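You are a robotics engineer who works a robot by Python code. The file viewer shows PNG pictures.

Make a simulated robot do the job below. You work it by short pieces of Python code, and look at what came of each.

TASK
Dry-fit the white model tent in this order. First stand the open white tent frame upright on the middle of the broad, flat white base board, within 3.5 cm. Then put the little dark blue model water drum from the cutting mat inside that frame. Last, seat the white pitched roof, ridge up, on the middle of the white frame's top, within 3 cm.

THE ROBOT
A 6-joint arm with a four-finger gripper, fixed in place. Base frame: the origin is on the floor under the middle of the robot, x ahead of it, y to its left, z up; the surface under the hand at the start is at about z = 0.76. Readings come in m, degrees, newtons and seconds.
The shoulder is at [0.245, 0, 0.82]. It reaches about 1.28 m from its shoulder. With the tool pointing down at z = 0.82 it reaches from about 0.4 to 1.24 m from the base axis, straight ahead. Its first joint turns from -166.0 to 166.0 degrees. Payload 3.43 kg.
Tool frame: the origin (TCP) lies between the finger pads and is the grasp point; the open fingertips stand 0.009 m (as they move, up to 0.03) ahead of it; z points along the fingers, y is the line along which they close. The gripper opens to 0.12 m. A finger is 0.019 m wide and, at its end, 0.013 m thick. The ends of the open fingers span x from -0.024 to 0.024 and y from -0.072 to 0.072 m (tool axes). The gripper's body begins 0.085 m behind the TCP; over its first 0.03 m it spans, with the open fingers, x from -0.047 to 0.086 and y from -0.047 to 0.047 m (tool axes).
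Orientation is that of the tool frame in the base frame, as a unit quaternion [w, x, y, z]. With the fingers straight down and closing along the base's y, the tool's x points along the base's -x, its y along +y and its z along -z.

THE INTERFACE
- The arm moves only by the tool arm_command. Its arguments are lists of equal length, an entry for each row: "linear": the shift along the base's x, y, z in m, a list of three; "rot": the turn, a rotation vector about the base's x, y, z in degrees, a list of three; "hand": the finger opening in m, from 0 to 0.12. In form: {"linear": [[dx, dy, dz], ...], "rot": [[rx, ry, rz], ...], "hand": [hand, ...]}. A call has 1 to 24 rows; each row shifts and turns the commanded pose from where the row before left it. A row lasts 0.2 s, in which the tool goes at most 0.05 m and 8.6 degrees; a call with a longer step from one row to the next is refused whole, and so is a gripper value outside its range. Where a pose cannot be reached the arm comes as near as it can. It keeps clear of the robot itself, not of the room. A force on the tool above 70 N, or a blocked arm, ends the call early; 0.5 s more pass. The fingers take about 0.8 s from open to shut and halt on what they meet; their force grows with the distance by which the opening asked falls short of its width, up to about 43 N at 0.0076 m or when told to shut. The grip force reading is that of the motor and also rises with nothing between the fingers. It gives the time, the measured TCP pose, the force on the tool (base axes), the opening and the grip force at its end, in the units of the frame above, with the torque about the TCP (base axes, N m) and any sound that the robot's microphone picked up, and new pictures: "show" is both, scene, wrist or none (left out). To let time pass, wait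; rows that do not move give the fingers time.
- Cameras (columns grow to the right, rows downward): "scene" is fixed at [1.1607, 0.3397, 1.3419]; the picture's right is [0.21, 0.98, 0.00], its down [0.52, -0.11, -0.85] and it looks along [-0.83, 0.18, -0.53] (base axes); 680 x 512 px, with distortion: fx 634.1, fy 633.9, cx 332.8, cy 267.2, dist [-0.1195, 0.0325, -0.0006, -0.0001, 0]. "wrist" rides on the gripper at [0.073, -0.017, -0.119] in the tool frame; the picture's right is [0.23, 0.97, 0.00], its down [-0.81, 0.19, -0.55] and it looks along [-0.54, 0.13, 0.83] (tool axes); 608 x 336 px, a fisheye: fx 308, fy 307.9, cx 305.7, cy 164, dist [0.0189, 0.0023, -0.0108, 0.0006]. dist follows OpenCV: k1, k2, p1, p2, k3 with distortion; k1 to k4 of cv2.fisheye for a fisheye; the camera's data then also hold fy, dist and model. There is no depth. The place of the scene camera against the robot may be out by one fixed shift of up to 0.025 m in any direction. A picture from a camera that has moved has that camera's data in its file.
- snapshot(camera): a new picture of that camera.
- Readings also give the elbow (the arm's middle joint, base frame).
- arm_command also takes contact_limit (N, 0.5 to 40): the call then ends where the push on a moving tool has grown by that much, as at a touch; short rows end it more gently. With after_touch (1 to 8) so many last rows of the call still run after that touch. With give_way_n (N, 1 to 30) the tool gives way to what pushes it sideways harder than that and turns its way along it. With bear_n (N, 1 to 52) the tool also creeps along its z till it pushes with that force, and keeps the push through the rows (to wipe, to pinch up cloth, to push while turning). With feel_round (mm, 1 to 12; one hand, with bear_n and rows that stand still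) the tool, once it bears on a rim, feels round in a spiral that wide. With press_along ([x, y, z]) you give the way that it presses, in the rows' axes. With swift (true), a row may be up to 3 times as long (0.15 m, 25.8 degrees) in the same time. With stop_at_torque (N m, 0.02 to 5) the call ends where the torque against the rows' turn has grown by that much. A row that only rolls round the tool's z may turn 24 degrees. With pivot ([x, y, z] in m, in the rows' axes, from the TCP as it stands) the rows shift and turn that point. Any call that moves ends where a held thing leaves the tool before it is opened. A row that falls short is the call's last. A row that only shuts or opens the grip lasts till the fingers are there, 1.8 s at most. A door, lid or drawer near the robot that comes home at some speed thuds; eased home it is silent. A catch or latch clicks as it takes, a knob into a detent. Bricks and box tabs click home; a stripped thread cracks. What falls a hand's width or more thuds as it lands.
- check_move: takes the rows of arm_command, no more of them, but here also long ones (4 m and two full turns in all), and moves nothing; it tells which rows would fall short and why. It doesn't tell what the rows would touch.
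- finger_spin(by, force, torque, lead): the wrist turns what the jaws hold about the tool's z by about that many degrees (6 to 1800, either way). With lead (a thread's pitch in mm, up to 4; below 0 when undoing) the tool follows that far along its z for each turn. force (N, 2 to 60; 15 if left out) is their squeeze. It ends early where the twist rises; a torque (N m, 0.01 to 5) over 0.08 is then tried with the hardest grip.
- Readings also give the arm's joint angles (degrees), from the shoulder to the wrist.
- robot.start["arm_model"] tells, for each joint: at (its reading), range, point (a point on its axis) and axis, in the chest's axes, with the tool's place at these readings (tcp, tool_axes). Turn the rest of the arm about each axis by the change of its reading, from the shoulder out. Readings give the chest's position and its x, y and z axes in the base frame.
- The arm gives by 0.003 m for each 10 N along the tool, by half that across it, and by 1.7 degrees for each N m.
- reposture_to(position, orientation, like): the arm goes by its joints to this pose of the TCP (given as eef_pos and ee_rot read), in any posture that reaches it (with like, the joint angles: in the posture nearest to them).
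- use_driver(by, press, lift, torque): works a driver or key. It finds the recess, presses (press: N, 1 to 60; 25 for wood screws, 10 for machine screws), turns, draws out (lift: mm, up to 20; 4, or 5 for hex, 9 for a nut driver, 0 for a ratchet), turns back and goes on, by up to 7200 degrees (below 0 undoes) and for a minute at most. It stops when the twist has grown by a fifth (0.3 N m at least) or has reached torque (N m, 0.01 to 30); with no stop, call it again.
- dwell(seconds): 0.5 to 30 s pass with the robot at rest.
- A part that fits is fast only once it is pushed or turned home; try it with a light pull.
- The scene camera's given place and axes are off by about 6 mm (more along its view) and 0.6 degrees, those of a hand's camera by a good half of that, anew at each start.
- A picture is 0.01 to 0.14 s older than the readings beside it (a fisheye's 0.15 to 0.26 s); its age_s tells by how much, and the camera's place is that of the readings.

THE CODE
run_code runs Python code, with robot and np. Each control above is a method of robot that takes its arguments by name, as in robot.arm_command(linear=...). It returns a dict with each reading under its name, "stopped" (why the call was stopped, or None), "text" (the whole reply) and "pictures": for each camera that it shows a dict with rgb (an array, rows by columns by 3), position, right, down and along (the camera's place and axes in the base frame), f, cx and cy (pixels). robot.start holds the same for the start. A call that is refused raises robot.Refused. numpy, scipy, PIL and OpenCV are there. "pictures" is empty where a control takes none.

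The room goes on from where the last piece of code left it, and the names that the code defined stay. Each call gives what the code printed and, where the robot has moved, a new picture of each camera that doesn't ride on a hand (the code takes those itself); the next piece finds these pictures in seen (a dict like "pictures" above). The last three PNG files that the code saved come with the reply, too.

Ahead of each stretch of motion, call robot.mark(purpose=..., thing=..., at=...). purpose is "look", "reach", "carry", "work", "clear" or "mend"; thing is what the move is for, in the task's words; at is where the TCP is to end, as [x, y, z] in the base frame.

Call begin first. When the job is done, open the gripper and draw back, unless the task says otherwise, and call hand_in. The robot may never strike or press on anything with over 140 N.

Request:
begin()

```text
The code runs in /workdir/runs/start0.
time: 0.0
eef_pos: [0.4661, 0.2204, 1.0202]
ee_rot: [0.0, 0.0, 1.0, 0.001]
wrist_force: [1.0, 0.4, 0.2]
ft_torque: [-0.01, 0.01, -0.03]
finger_gap: 0.1196
grip_force: 0.1
joint angles: [-47.0, -29.0, 0.0, 88.0, -0.5, 89.4, 47.0]
elbow: [0.0808, -0.177, 1.2561]
chest position: [0.2564, 0.0012, 0.8158]
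chest axes: [[0.9999, 0.0004, -0.0132], [-0.0004, 1.0, 0.0], [0.0132, 0.0, 0.9999]]
at 0 s; pictures: scene
```

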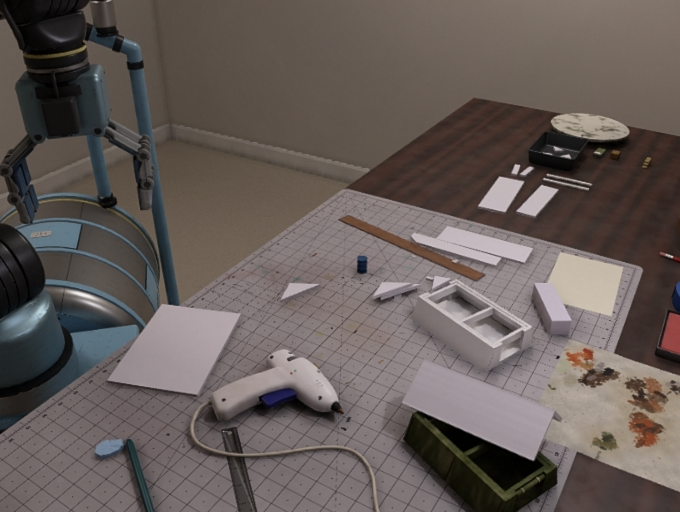

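```python
from PIL import Image
import cv2
print(robot.start.keys())
print(robot.start['text'])
print(robot.start['arm_model'])
s=robot.snapshot(camera='scene'); w=robot.snapshot(camera='wrist')
print(s.keys())
S=s['pictures']['scene']; W=w['pictures']['wrist']
print({k:v for k,v in S.items() if k!='rgb'})
print({k:v for k,v in W.items() if k!='rgb'})
Image.fromarray(S['rgb']).resize((1360,1024),Image.LANCZOS).save('s0.png')
Image.fromarray(W['rgb']).resize((1216,672),Image.LANCZOS).save('w0.png')
```

```text
dict_keys(['stopped', 'text', 'time', 'eef_pos', 'ee_rot', 'wrist_force', 'ft_torque', 'finger_gap', 'grip_force', 'joint angles', 'elbow', 'chest position', 'chest axes', 'pictures', 'arm_model'])
time: 0.0
eef_pos: [0.4661, 0.2204, 1.0202]
ee_rot: [0.0, 0.0, 1.0, 0.001]
wrist_force: [1.0, 0.4, 0.2]
ft_torque: [-0.01, 0.01, -0.03]
finger_gap: 0.1196
grip_force: 0.1
joint angles: [-47.0, -29.0, 0.0, 88.0, -0.5, 89.4, 47.0]
elbow: [0.0808, -0.177, 1.2561]
chest position: [0.2564, 0.0012, 0.8158]
chest axes: [[0.9999, 0.0004, -0.0132], [-0.0004, 1.0, 0.0], [0.0132, 0.0, 0.9999]]
{'at': [-47.04, -29.05, 0.0, 88.0, -0.49, 89.36, 47.02], 'range': [[-164.0, 164.0], [-52.0, 84.0], [0.0, 0.0], [28.0, 167.0], [-164.0, 164.0], [-115.0, 115.0], [-172.0, 172.0]], 'point': [[-0.0087, 0.0, -0.1566], [-0.0109, 0.0, 0.0034], [-0.062, -0.0531, 0.1334], [-0.1814, -0.177, 0.4367], [0.1192, 0.1461, 0.4561], [0.1874, 0.2193, 0.457], [0.1891, 0.2194, 0.3921]], 'axis': [[0.0132, 0.0, -0.9999], [0.0, 0.0, 0.0], [0.0, 0.0, 0.0], [0.0, 0.0, 0.0], [0.6815, 0.7318, 0.009], [-0.7316, 0.6815, -0.0182], [0.0271, 0.0024, -0.9996]], 'slides': [False, False, False, False, False, False, False], 'tcp': [0.194, 0.2199, 0.2141], 'tool_axes': [[-0.9996, -0.0003, -0.0271], [-0.0003, 1.0, 0.0024], [0.0271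, 0.0024, -0.9996]]}
dict_keys(['stopped', 'text', 'taken', 'pictures'])
{'position': array([1.1607, 0.3397, 1.3419]), 'right': array([0.2149, 0.9766, 0.    ]), 'down': array([ 0.5166, -0.1137, -0.8486]), 'along': array([-0.8288,  0.1824, -0.529 ]), 'f': 634.1, 'cx': 332.8, 'cy': 267.2, 'fy': 633.9, 'dist': array([-1.195e-01,  3.250e-02, -6.000e-04, -1.000e-04,  0.000e+00]), 'model': 'radial', 'age_s': 0.095}
{'position': array([0.3931, 0.2027, 1.1407]), 'right': array([-0.2314,  0.9729,  0.0025]), 'down': array([0.8106, 0.1914, 0.5534]), 'along': array([ 0.5379,  0.13  , -0.8329]), 'f': 308.0, 'cx': 305.7, 'cy': 164.0, 'fy': 307.9, 'dist': array([ 0.0189,  0.0023, -0.0108,  0.0006]), 'model': 'fisheye', 'age_s': 0.197}
at 0 s; pictures: s0.png, w0.png
```

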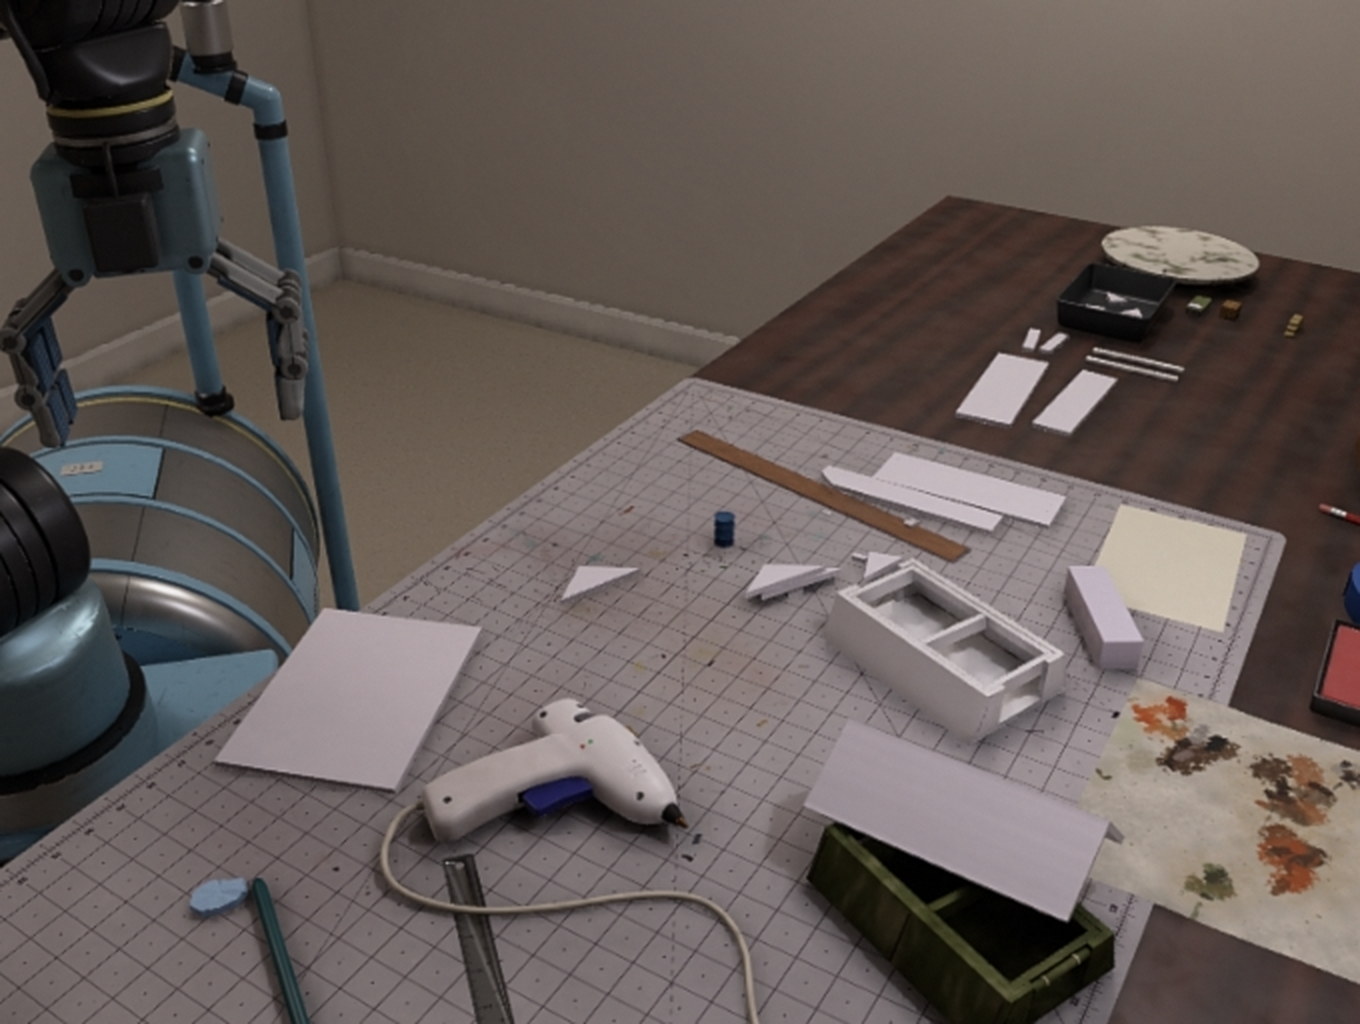

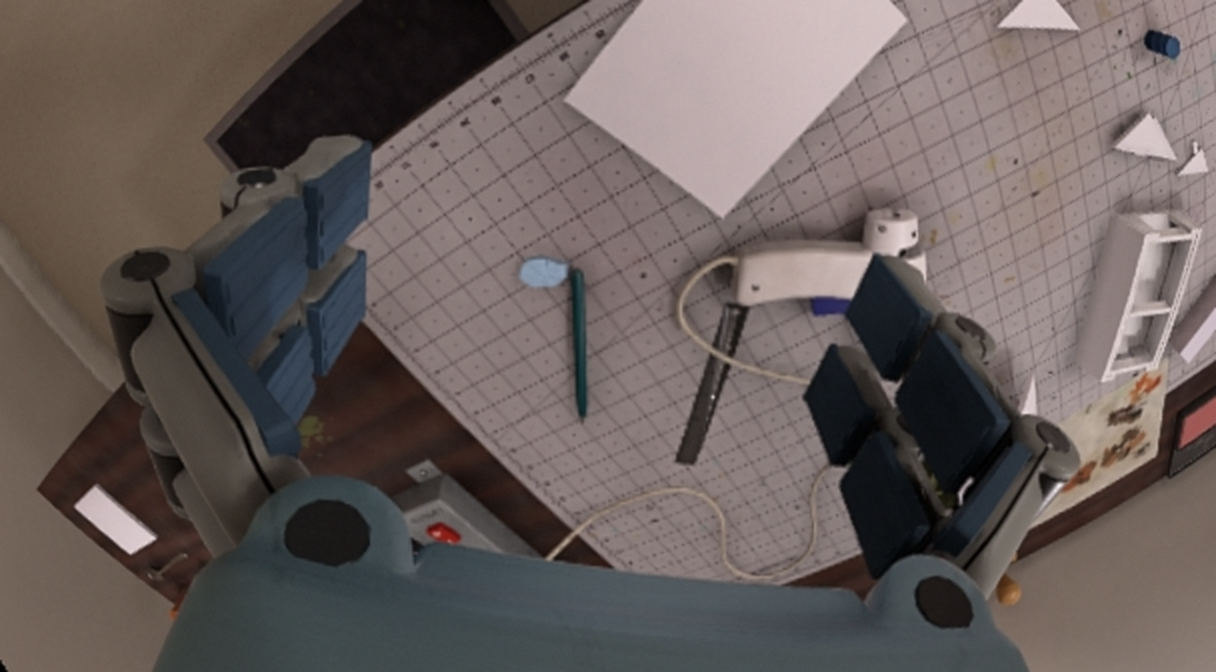

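```python
from scipy.spatial.transform import Rotation as Rot
from scipy.optimize import least_squares
from PIL import ImageDraw
np.set_printoptions(precision=4,suppress=True)
def Kof(C): return np.array([[C['f'],0,C['cx']],[0,C['fy'],C['cy']],[0,0,1.]])
def Rof(C): return np.array([C['right'],C['down'],C['along']]).T
def ray(C,uv):
    p=np.array(uv,float).reshape(-1,1,2)
    if C['model']=='fisheye': n=cv2.fisheye.undistortPoints(p,Kof(C),np.array(C['dist'],float))
    else: n=cv2.undistortPoints(p,Kof(C),np.array(C['dist'],float))
    n=n.reshape(-1,2); d=np.c_[n,np.ones(len(n))]@Rof(C).T
    return d/np.linalg.norm(d,axis=1)[:,None]
def onz(C,uv,z):
    d=ray(C,uv); o=np.array(C['position'])
    return o+d*((z-o[2])/d[:,2])[:,None]
def proj(C,P):
    P=np.array(P,float).reshape(-1,3)
    Q=(P-C['position'])@Rof(C)
    if C['model']=='fisheye':
        r=np.hypot(Q[:,0],Q[:,1]); th=np.arctan2(r,Q[:,2]); k=C['dist']
        td=th*(1+k[0]*th**2+k[1]*th**4+k[2]*th**6+k[3]*th**8)
        return np.c_[C['f']*td*Q[:,0]/r+C['cx'],C['fy']*td*Q[:,1]/r+C['cy']]
    uv,_=cv2.projectPoints(Q.reshape(-1,1,3),np.zeros(3),np.zeros(3),Kof(C),np.array(C['dist'],float))
    return uv.reshape(-1,2)
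def tri(obs):
    A=np.zeros((3,3));b=np.zeros(3)
    for C,uv in obs:
        d=ray(C,uv)[0];M=np.eye(3)-np.outer(d,d);A+=M;b+=M@C['position']
    p=np.linalg.solve(A,b)
    return p,[np.round(proj(C,p)[0]-np.array(uv),1) for C,uv in obs]
def crop(C,box,sc,name,pts=None,gam=1.0,grid=10,lines=None):
    im=C['rgb'] if isinstance(C,dict) else C
    x0,y0,x1,y1=box
    a=(255*(im[y0:y1,x0:x1]/255.)**gam).astype(np.uint8)
    I=Image.fromarray(a).resize(((x1-x0)*sc,(y1-y0)*sc),Image.BICUBIC)
    D=ImageDraw.Draw(I)
    T=lambda p:((p[0]-x0+.5)*sc,(p[1]-y0+.5)*sc)
    if grid:
        for x in range((x0//grid+1)*grid,x1,grid):
            X=T((x,0))[0];D.line([(X,0),(X,8)],fill='yellow');D.text((X+2,8),str(x),fill='yellow')
        for y in range((y0//grid+1)*grid,y1,grid):
            Y=T((0,y))[1];D.line([(0,Y),(8,Y)],fill='yellow');D.text((10,Y-5),str(y),fill='yellow')
    if pts is not None:
        for p in pts:
            X,Y=T(p);D.ellipse([X-2,Y-2,X+2,Y+2],outline='red')
    if lines is not None:
        for l in lines: D.line([T(p) for p in l],fill='red',width=1)
    I.save(name)
def avg(cam,n=6):
    L=[robot.snapshot(camera=cam)['pictures'][cam] for i in range(n)]
    C=dict(L[-1]);C['rgb']=np.mean([l['rgb'].astype(float) for l in L],0).round().astype(np.uint8);return C
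S0=avg('scene');W0=avg('wrist')
crop(S0,(400,265,550,385),8,'a.png')
crop(S0,(390,345,580,512),6,'b.png',gam=0.7)
crop(W0,(480,0,608,220),5,'c.png')
```

```text
at 0 s; pictures: a.png, b.png, c.png
```

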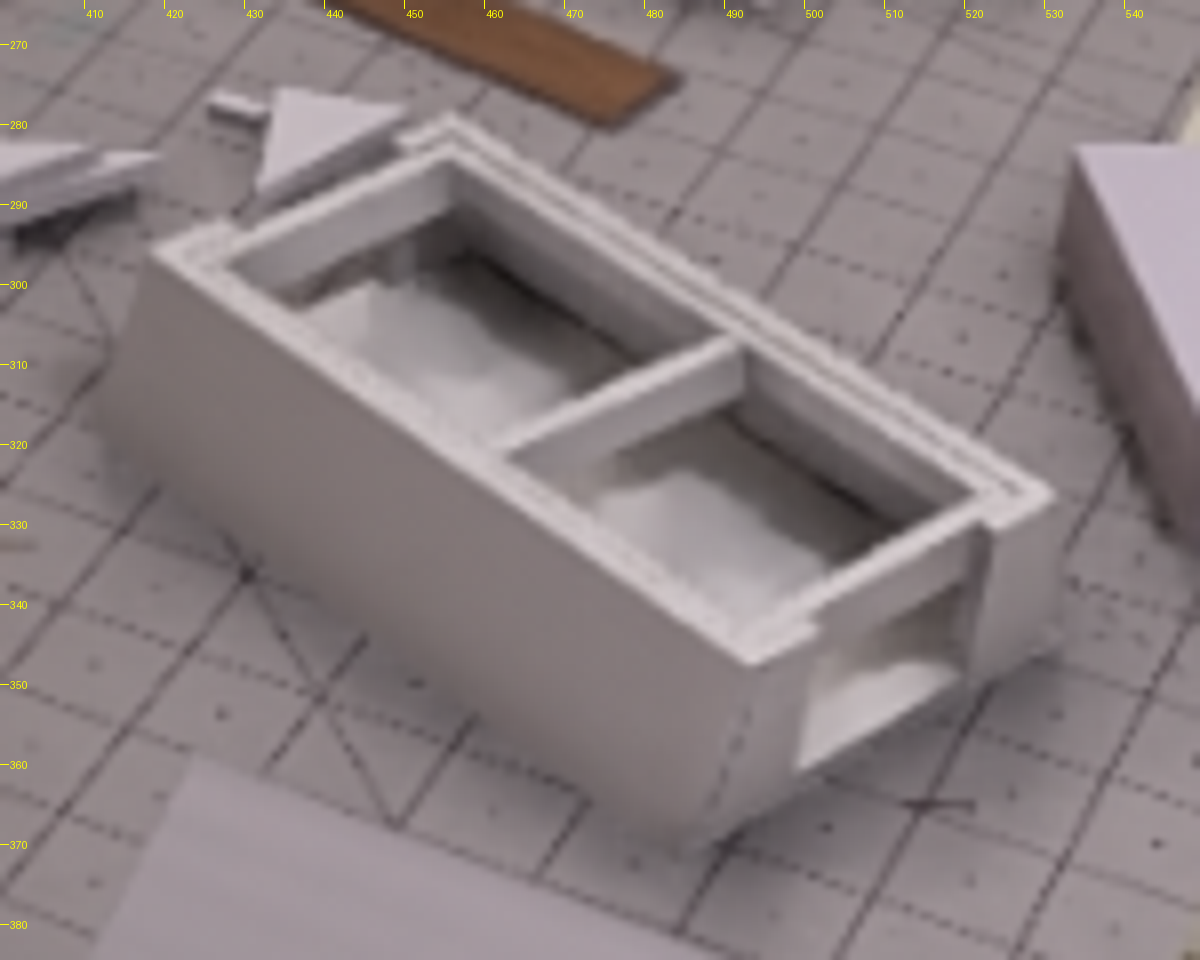

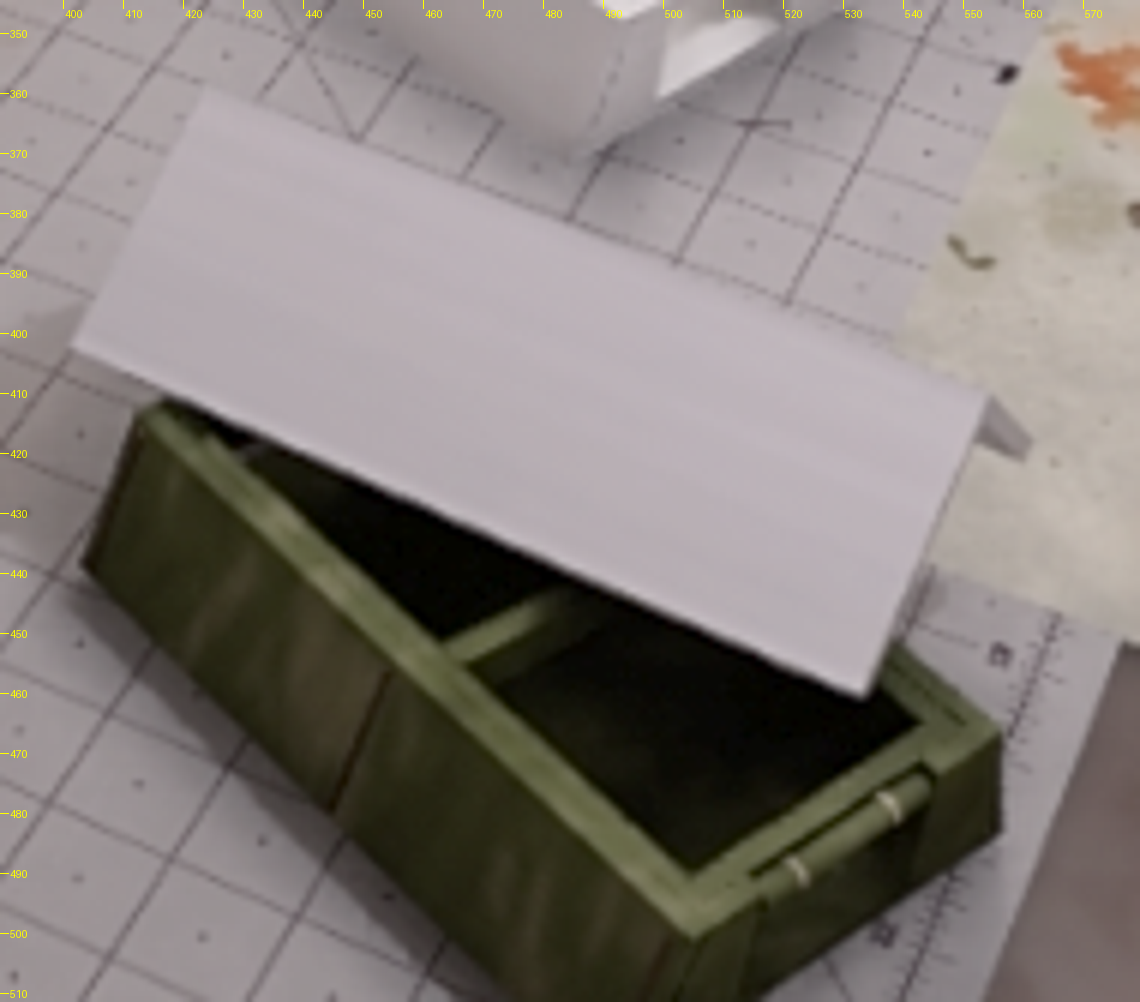

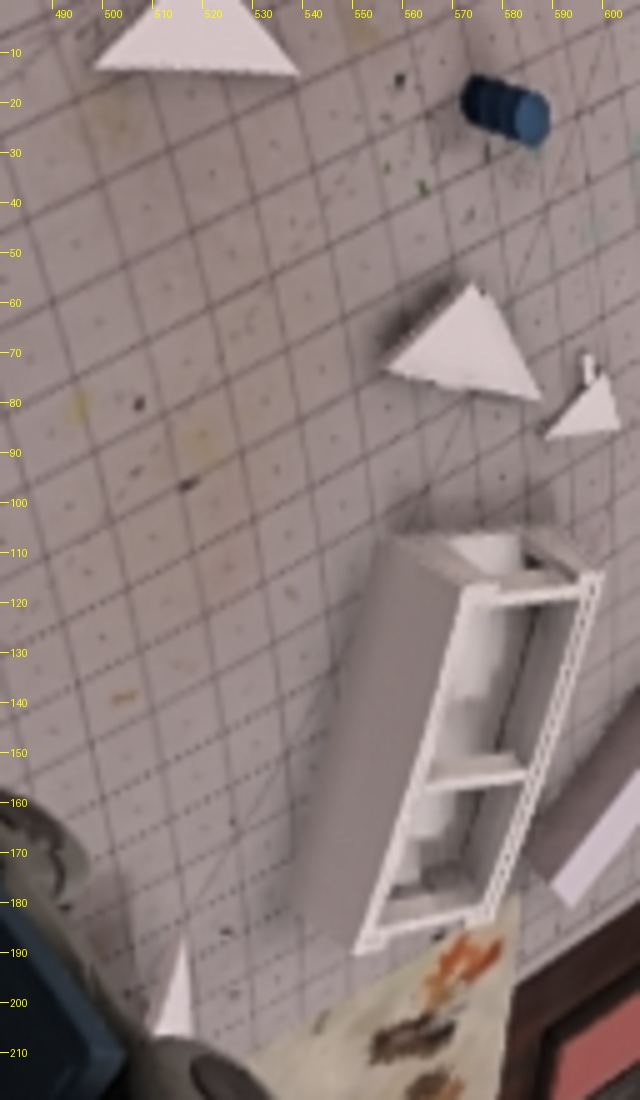

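```python
crop(S0,(95,290,255,405),7,'a.png')
crop(S0,(270,240,430,310),8,'b.png')
crop(W0,(270,0,470,120),6,'c.png')
fs=[(418.3,295.8),(455.8,278.3),(531.3,326.2),(493.3,347.6)]
fw=[(572.3,117),(600.5,114),(578.5,183.5),(550.3,190.3)]
for a,b in zip(fs,fw): print(tri([(S0,a),(W0,b)]))
```

```text
(array([0.4291, 0.6317, 0.8085]), [array([ 0.5, -0.7]), array([-0.7, -0.2])])
(array([0.3995, 0.7026, 0.8098]), [array([ 0.1, -0.1]), array([-0.1, -0. ])])
(array([0.5339, 0.7638, 0.8063]), [array([ 0.2, -0.4]), array([-0.3, -0.1])])
(array([0.5641, 0.6921, 0.8053]), [array([ 0.4, -0.7]), array([-0.5, -0.2])])
at 0 s; pictures: a.png, b.png, c.png
```

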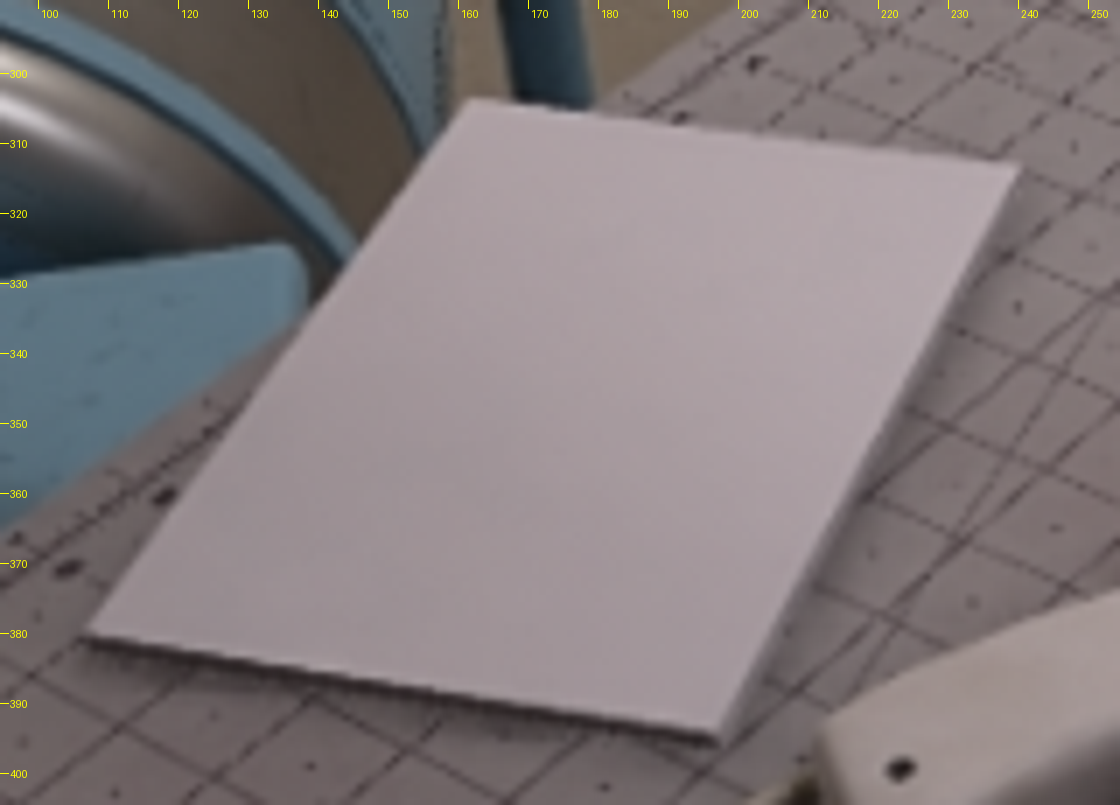

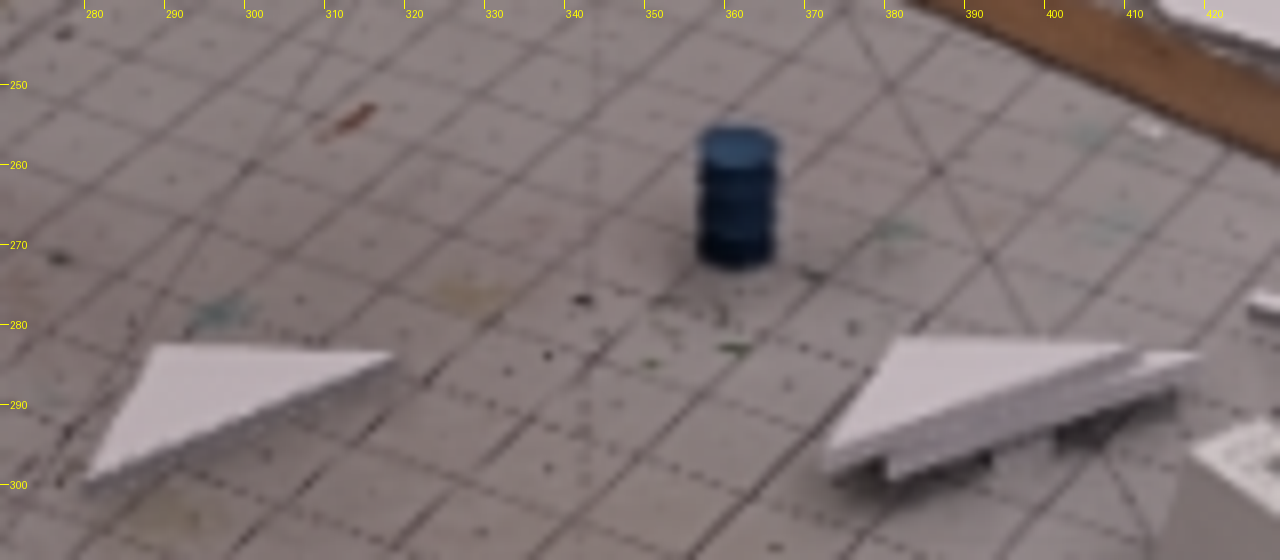

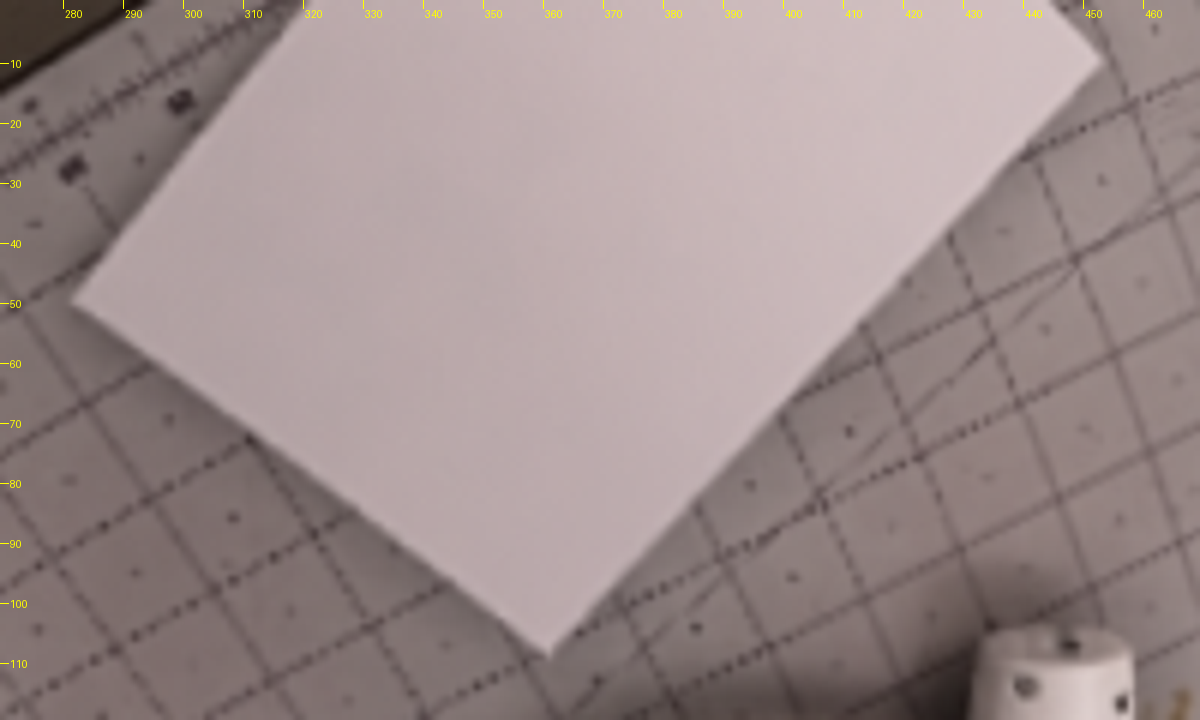

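```python
M={'bA':((106.8,379.6),(281.3,49.6)),'bB':((197.2,394),(361,108.8)),'bC':((240.6,313),(453.3,9.7)),
'drumtop':((361.7,258),(586,23)),'spot':((342.3,276.9),(559.4,15.6)),'green':((361.2,283),(564.2,37.2)),
't1':((280.3,298.7),(498.2,13.2)),'t2':((319,283.8),(539.6,14.6)),'n1':((104.3,370.8),(281.6,27.4)),'n2':((118,360.5),(299.5,16.4))}
for k,(a,b) in M.items(): print(k,tri([(S0,a),(W0,b)]))
bs=[(106.8,379.6),(197.2,394),(240.6,313),(161.5,303.5)]
for z in (0.76,0.765,0.77): 
    B=onz(S0,bs,z);print(B,B.mean(0),np.linalg.norm(B-np.roll(B,1,0),axis=1))
print(onz(S0,[(401.5,402),(533.3,460.3),(561.5,418.5)],0.81))
print(onz(S0,[(423.5,358.8),(554,410.3)],0.84))
print(onz(S0,[(412,413),(505,500.5),(556.5,466.5)],0.806))
```

```text
bA (array([0.4797, 0.1861, 0.7712]), [array([ 5.9, -1.1]), array([-6.5, -0.1])])
bB (array([0.5311, 0.3039, 0.7724]), [array([ 4.7, -2.2]), array([-5. , -0.4])])
bC (array([0.3714, 0.3745, 0.7787]), [array([ 2.8, -2.1]), array([-4.3, -0.4])])
drumtop (array([0.2921, 0.5809, 0.8007]), [array([ 0.6, -1. ]), array([-1.2, -0.2])])
spot (array([0.3036, 0.5459, 0.7761]), [array([ 0.9, -1.3]), array([-1.6, -0.3])])
green (array([0.3275, 0.5718, 0.7755]), [array([ 0.8, -1.2]), array([-1.4, -0.3])])
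t1 (array([0.35  , 0.4372, 0.7807]), [array([ 1.8, -1.8]), array([-3. , -0.4])])
t2 (array([0.3215, 0.5038, 0.7807]), [array([ 1.3, -1.7]), array([-2.4, -0.4])])
n1 (array([0.4538, 0.1802, 0.7658]), [array([ 6.1, -1.1]), array([-6.9, -0.1])])
n2 (array([0.436 , 0.198 , 0.7671]), [array([ 5.9, -1.4]), array([-7. , -0.2])])
[[0.4671 0.1752 0.76  ]
 [0.5205 0.2968 0.76  ]
 [0.35   0.3709 0.76  ]
 [0.2975 0.2487 0.76  ]] [0.4088 0.2729 0.76  ] [0.1848 0.1328 0.1859 0.133 ]
[[0.4731 0.1766 0.765 ]
 [0.526  0.2972 0.765 ]
 [0.357  0.3707 0.765 ]
 [0.3049 0.2495 0.765 ]] [0.4152 0.2735 0.765 ] [0.1832 0.1317 0.1843 0.1319]
[[0.479  0.178  0.77  ]
 [0.5315 0.2976 0.77  ]
 [0.364  0.3704 0.77  ]
 [0.3124 0.2503 0.77  ]] [0.4217 0.2741 0.77  ] [0.1817 0.1305 0.1827 0.1308]
[[0.6408 0.5377 0.81  ]
 [0.76   0.65   0.81  ]
 [0.7104 0.7117 0.81  ]]
[[0.6045 0.5754 0.84  ]
 [0.7223 0.6888 0.84  ]]
[[0.6573 0.5457 0.806 ]
 [0.7987 0.5993 0.806 ]
 [0.7711 0.6731 0.806 ]]
at 0 s; pictures: none, as the robot has not moved
```

```python
def adj(C,dp,dr,local=False):
    D=dict(C);R=Rof(C)
    if local:
        D['position']=np.array(C['position'])+R@dp; R=R@Rot.from_rotvec(dr).as_matrix()
    else:
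        D['position']=np.array(C['position'])+dp; R=Rot.from_rotvec(dr).as_matrix()@R
    D['right'],D['down'],D['along']=R.T
    return D
def rect(C,z,x0,x1,y0,y1,res=0.001):
    xs=np.arange(x0,x1,res);ys=np.arange(y0,y1,res)
    X,Y=np.meshgrid(xs,ys,indexing='ij')
    uv=proj(C,np.c_[X.ravel(),Y.ravel(),np.full(X.size,z)]).astype(np.float32)
    return cv2.remap(C['rgb'],uv[:,0].reshape(X.shape),uv[:,1].reshape(X.shape),cv2.INTER_CUBIC)
for i in range(4): M['f%d'%i]=(fs[i],fw[i])
grp={'bA':1,'bB':1,'bC':1,'spot':0,'green':0,'n1':0,'n2':0,'t1':2,'t2':2,'drumtop':3,'f0':4,'f1':4,'f2':4,'f3':4}
ks=list(M)
def res(p):
    Sc=adj(S0,p[:3],p[3:6]);Wc=adj(W0,p[6:9],p[9:12],True);r=[p[:3]/0.015,p[3:6]/0.007,p[6:9]/0.003,p[9:12]/0.004]
    for i,k in enumerate(ks):
        P=[p[17+2*i],p[18+2*i],p[12+grp[k]]]
        r+=[(proj(Sc,P)[0]-M[k][0])/0.4,(proj(Wc,P)[0]-M[k][1])/0.4]
    r.append([(p[12]-0.76)/0.005])
    return np.concatenate(r)
p0=np.r_[np.zeros(12),[.76,.765,.765,.785,.8],np.concatenate([tri([(S0,M[k][0]),(W0,M[k][1])])[0][:2] for k in ks])]
o=least_squares(res,p0,x_scale=0.01);p=o.x
print(o.cost,p[:17],np.sqrt(np.diag(np.linalg.inv(o.jac.T@o.jac)))[:17]);print(dict(zip(ks,p[17:].reshape(-1,2))))
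Sc=adj(S0,p[:3],p[3:6]);Wc=adj(W0,p[6:9],p[9:12],True);cal0=p.copy()
Image.fromarray(rect(Sc,p[12],0.1,0.9,0.05,0.95)).save('a.png')
Image.fromarray(rect(Wc,p[12],0.1,0.9,0.05,0.95)).save('b.png')
```

```text
4.983825027164111 [-0.0027  0.0104 -0.0026 -0.0033 -0.0064 -0.0092 -0.0004  0.0001 -0.0002
 -0.0017 -0.0005 -0.0032  0.7597  0.7651  0.7654  0.7848  0.7969] [0.0093 0.0055 0.0053 0.0036 0.0033 0.0044 0.0029 0.0028 0.0029 0.0031
 0.0034 0.0033 0.0043 0.0042 0.0043 0.0041 0.004 ]
{'bA': array([0.4806, 0.193 ]), 'bB': array([0.5336, 0.3119]), 'bC': array([0.3694, 0.3858]), 'drumtop': array([0.2867, 0.599 ]), 'spot': array([0.2986, 0.5627]), 'green': array([0.3236, 0.5889]), 't1': array([0.3468, 0.4507]), 't2': array([0.3175, 0.5191]), 'n1': array([0.4544, 0.1871]), 'n2': array([0.4362, 0.205 ]), 'f0': array([0.4298, 0.6475]), 'f1': array([0.3989, 0.7205]), 'f2': array([0.5373, 0.7788]), 'f3': array([0.5682, 0.7055])}
at 0 s; pictures: a.png, b.png
```

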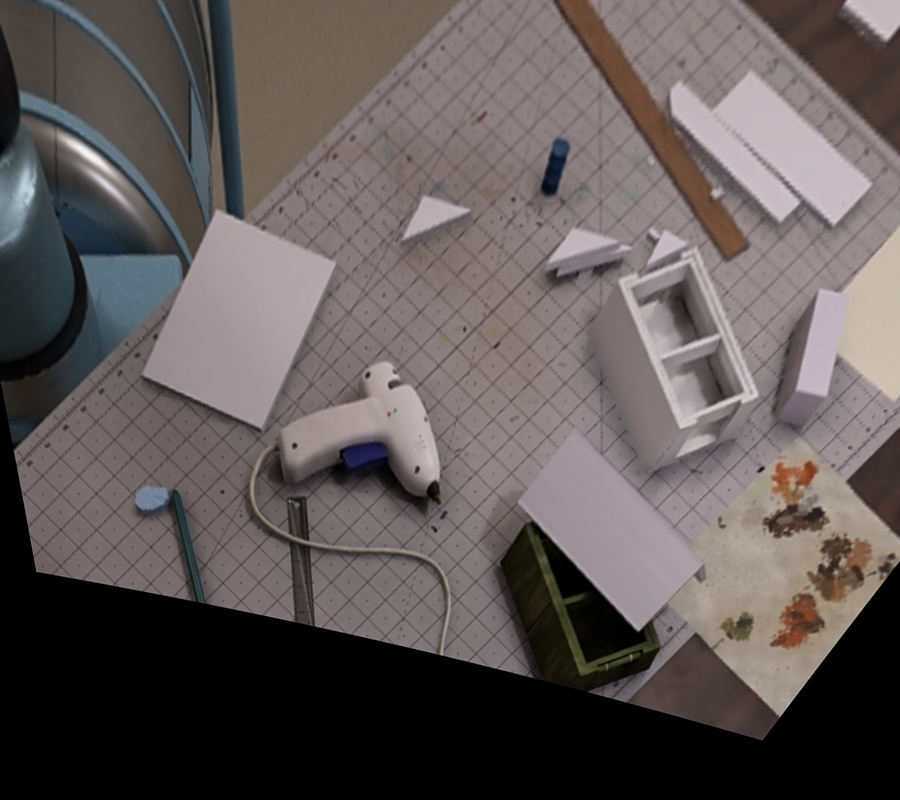

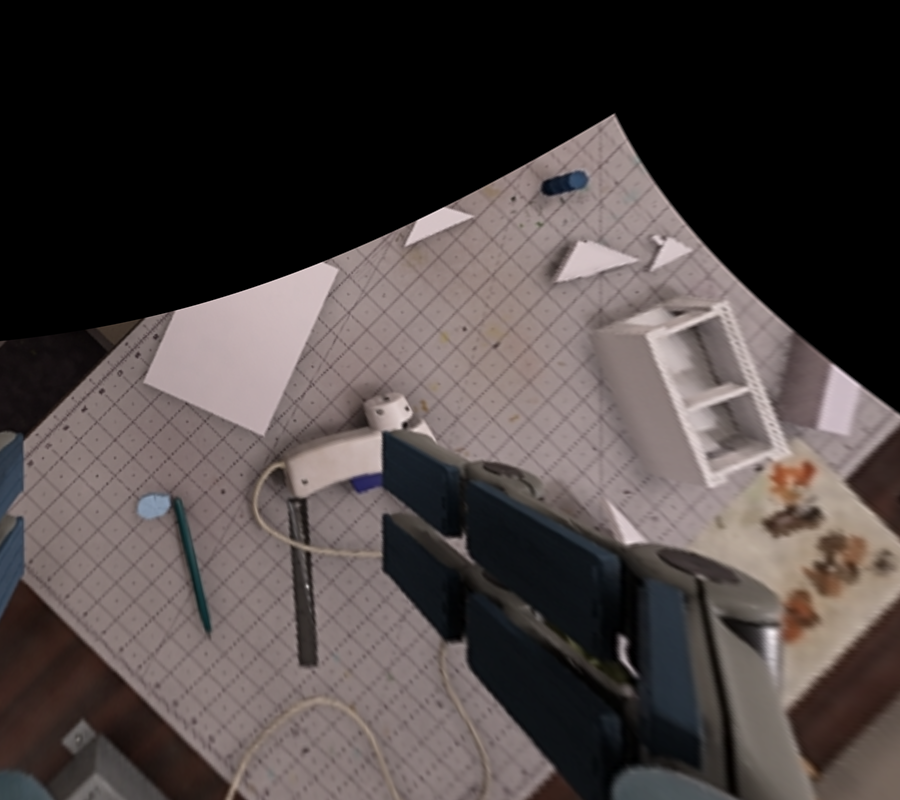

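```python
state={'r':robot.start}
R0=Rot.from_quat([0,1,0,0])
def rq(q): return Rot.from_quat([q[1],q[2],q[3],q[0]])
def Ryaw(y): return Rot.from_euler('z',y,degrees=True)*R0
def cur(): r=state['r']; return np.array(r['eef_pos'],float),rq(r['ee_rot'])
state['hand']=0.12
def plan(P,Rt,hand=None,via=(),v=0.035,wmax=6.5,nmin=2,rot_span=(0,1),hand_span=(0,1)):
    p,R=cur();pts=np.array([p,*via,P],float)
    t=np.linspace(0,1,400)[:,None];cs=[np.repeat(q[None],400,0) for q in pts]
    while len(cs)>1: cs=[(1-t)*a+t*b for a,b in zip(cs[:-1],cs[1:])]
    c=cs[0];s=np.r_[0,np.cumsum(np.linalg.norm(np.diff(c,axis=0),axis=1))]
    rv=(Rt*R.inv()).as_rotvec(degrees=True) if Rt is not None else np.zeros(3)
    n=int(min(24,max(nmin,np.ceil(1.3*s[-1]/v),np.ceil(1.3*np.linalg.norm(rv)/wmax/(rot_span[1]-rot_span[0])))))
    u=(np.arange(n)+.5)/n;w=np.minimum(1,np.minimum(u,1-u)/0.22);f=np.r_[0,np.cumsum(w)/w.sum()]
    q=np.array([np.interp(f*s[-1],s,c[:,k]) for k in range(3)]).T
    g=np.clip((f-rot_span[0])/(rot_span[1]-rot_span[0]),0,1)
    h0=state['hand'];h1=h0 if hand is None else hand
    gh=np.clip((f-hand_span[0])/(hand_span[1]-hand_span[0]),0,1)
    return dict(linear=np.diff(q,axis=0).tolist(),rot=(np.diff(g)[:,None]*rv).tolist(),hand=np.clip(h0+(h1-h0)*gh[1:],0,0.12).tolist())
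def run(rows,**kw):
    r=robot.arm_command(**rows,**kw);state['r']=r;state['hand']=rows['hand'][-1];print(r['text']);return r
def show(C,name,sc=2): Image.fromarray(C['rgb']).resize((C['rgb'].shape[1]*sc,C['rgb'].shape[0]*sc),Image.LANCZOS).save(name)
T=[0.4835,0.713,0.915]
rows=plan(T,Ryaw(22.7),0.112,via=[[0.48,0.66,1.01]],v=0.045)
print(robot.check_move(**rows)['text'])
robot.mark(purpose='reach',thing='white tent frame',at=[0.4835,0.713,0.797])
run(rows)
W1=avg('wrist');S1=avg('scene');r1=state['r'];show(W1,'w.png')
```

```text
every row is in reach
time: 4.0
eef_pos: [0.4831, 0.7124, 0.917]
ee_rot: [-0.001, -0.197, 0.98, 0.0]
wrist_force: [-0.5, -0.6, -0.2]
ft_torque: [0.01, -0.05, -0.02]
finger_gap: 0.1136
grip_force: 0.0
joint angles: [-72.7, 25.8, 0.0, 103.3, -0.7, 89.9, 50.0]
elbow: [0.3094, 0.2064, 1.2711]
joints allow a turn about the tool's z of: [120.0, -220.0]
chest position: [0.2564, 0.0012, 0.8158]
chest axes: [[0.9999, 0.0002, -0.0132], [-0.0002, 1.0, -0.0001], [0.0132, 0.0001, 0.9999]]
at 4 s; pictures: scene, w.png
```

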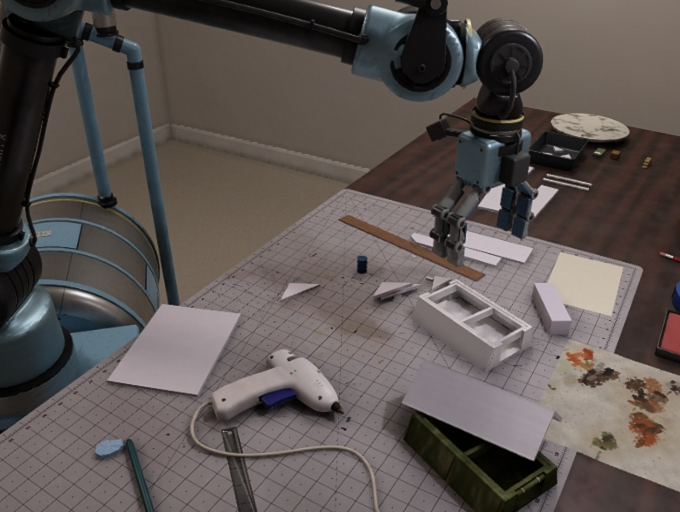

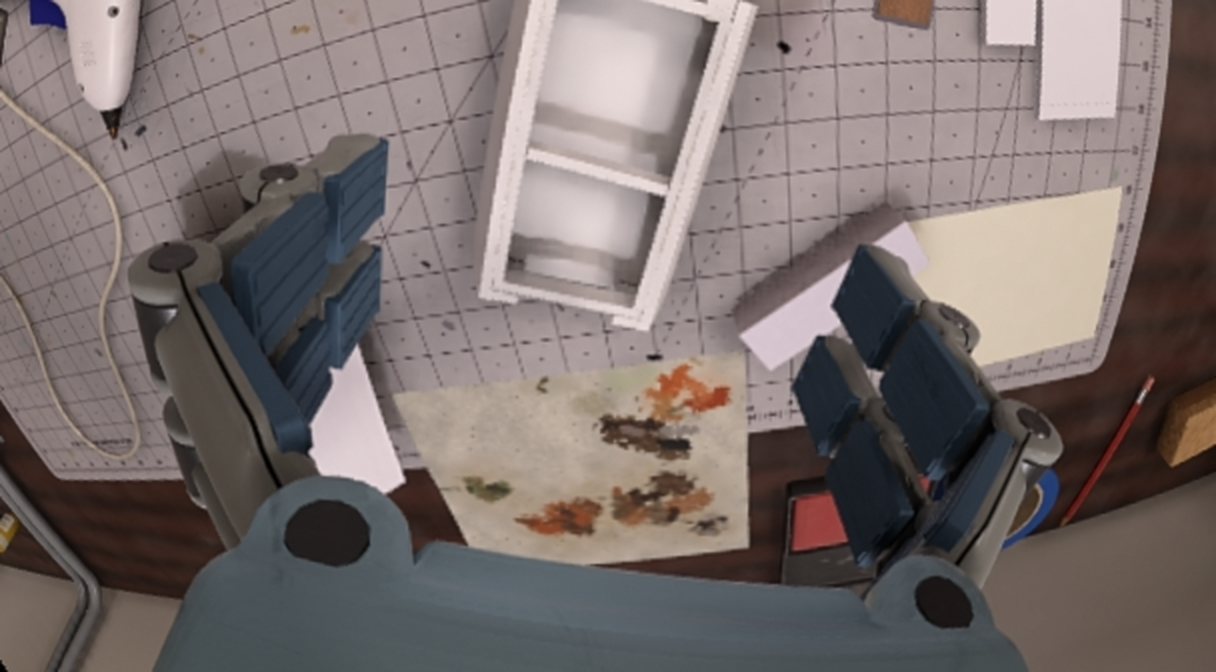

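```python
print({k:v for k,v in W1.items() if k!='rgb'})
F=np.c_[cal0[17:].reshape(-1,2)[-4:],np.full(4,cal0[16])]
W1c=adj(W1,cal0[6:9],cal0[9:12],True)
crop(W1,(200,0,410,200),5,'a.png',pts=proj(W1c,F),gam=1.4)
crop(S0,(470,220,660,400),6,'b.png')
crop(W1,(350,0,608,200),5,'c.png')
```

```text
{'position': array([0.4215, 0.6684, 1.0366]), 'right': array([-0.5876,  0.8092, -0.0014]), 'down': array([0.6746, 0.4909, 0.5512]), 'along': array([ 0.4467,  0.323 , -0.8343]), 'f': 308.0, 'cx': 305.7, 'cy': 164.0, 'fy': 307.9, 'dist': array([ 0.0189,  0.0023, -0.0108,  0.0006]), 'model': 'fisheye', 'age_s': 0.172}
at 4 s; pictures: a.png, b.png, c.png
```

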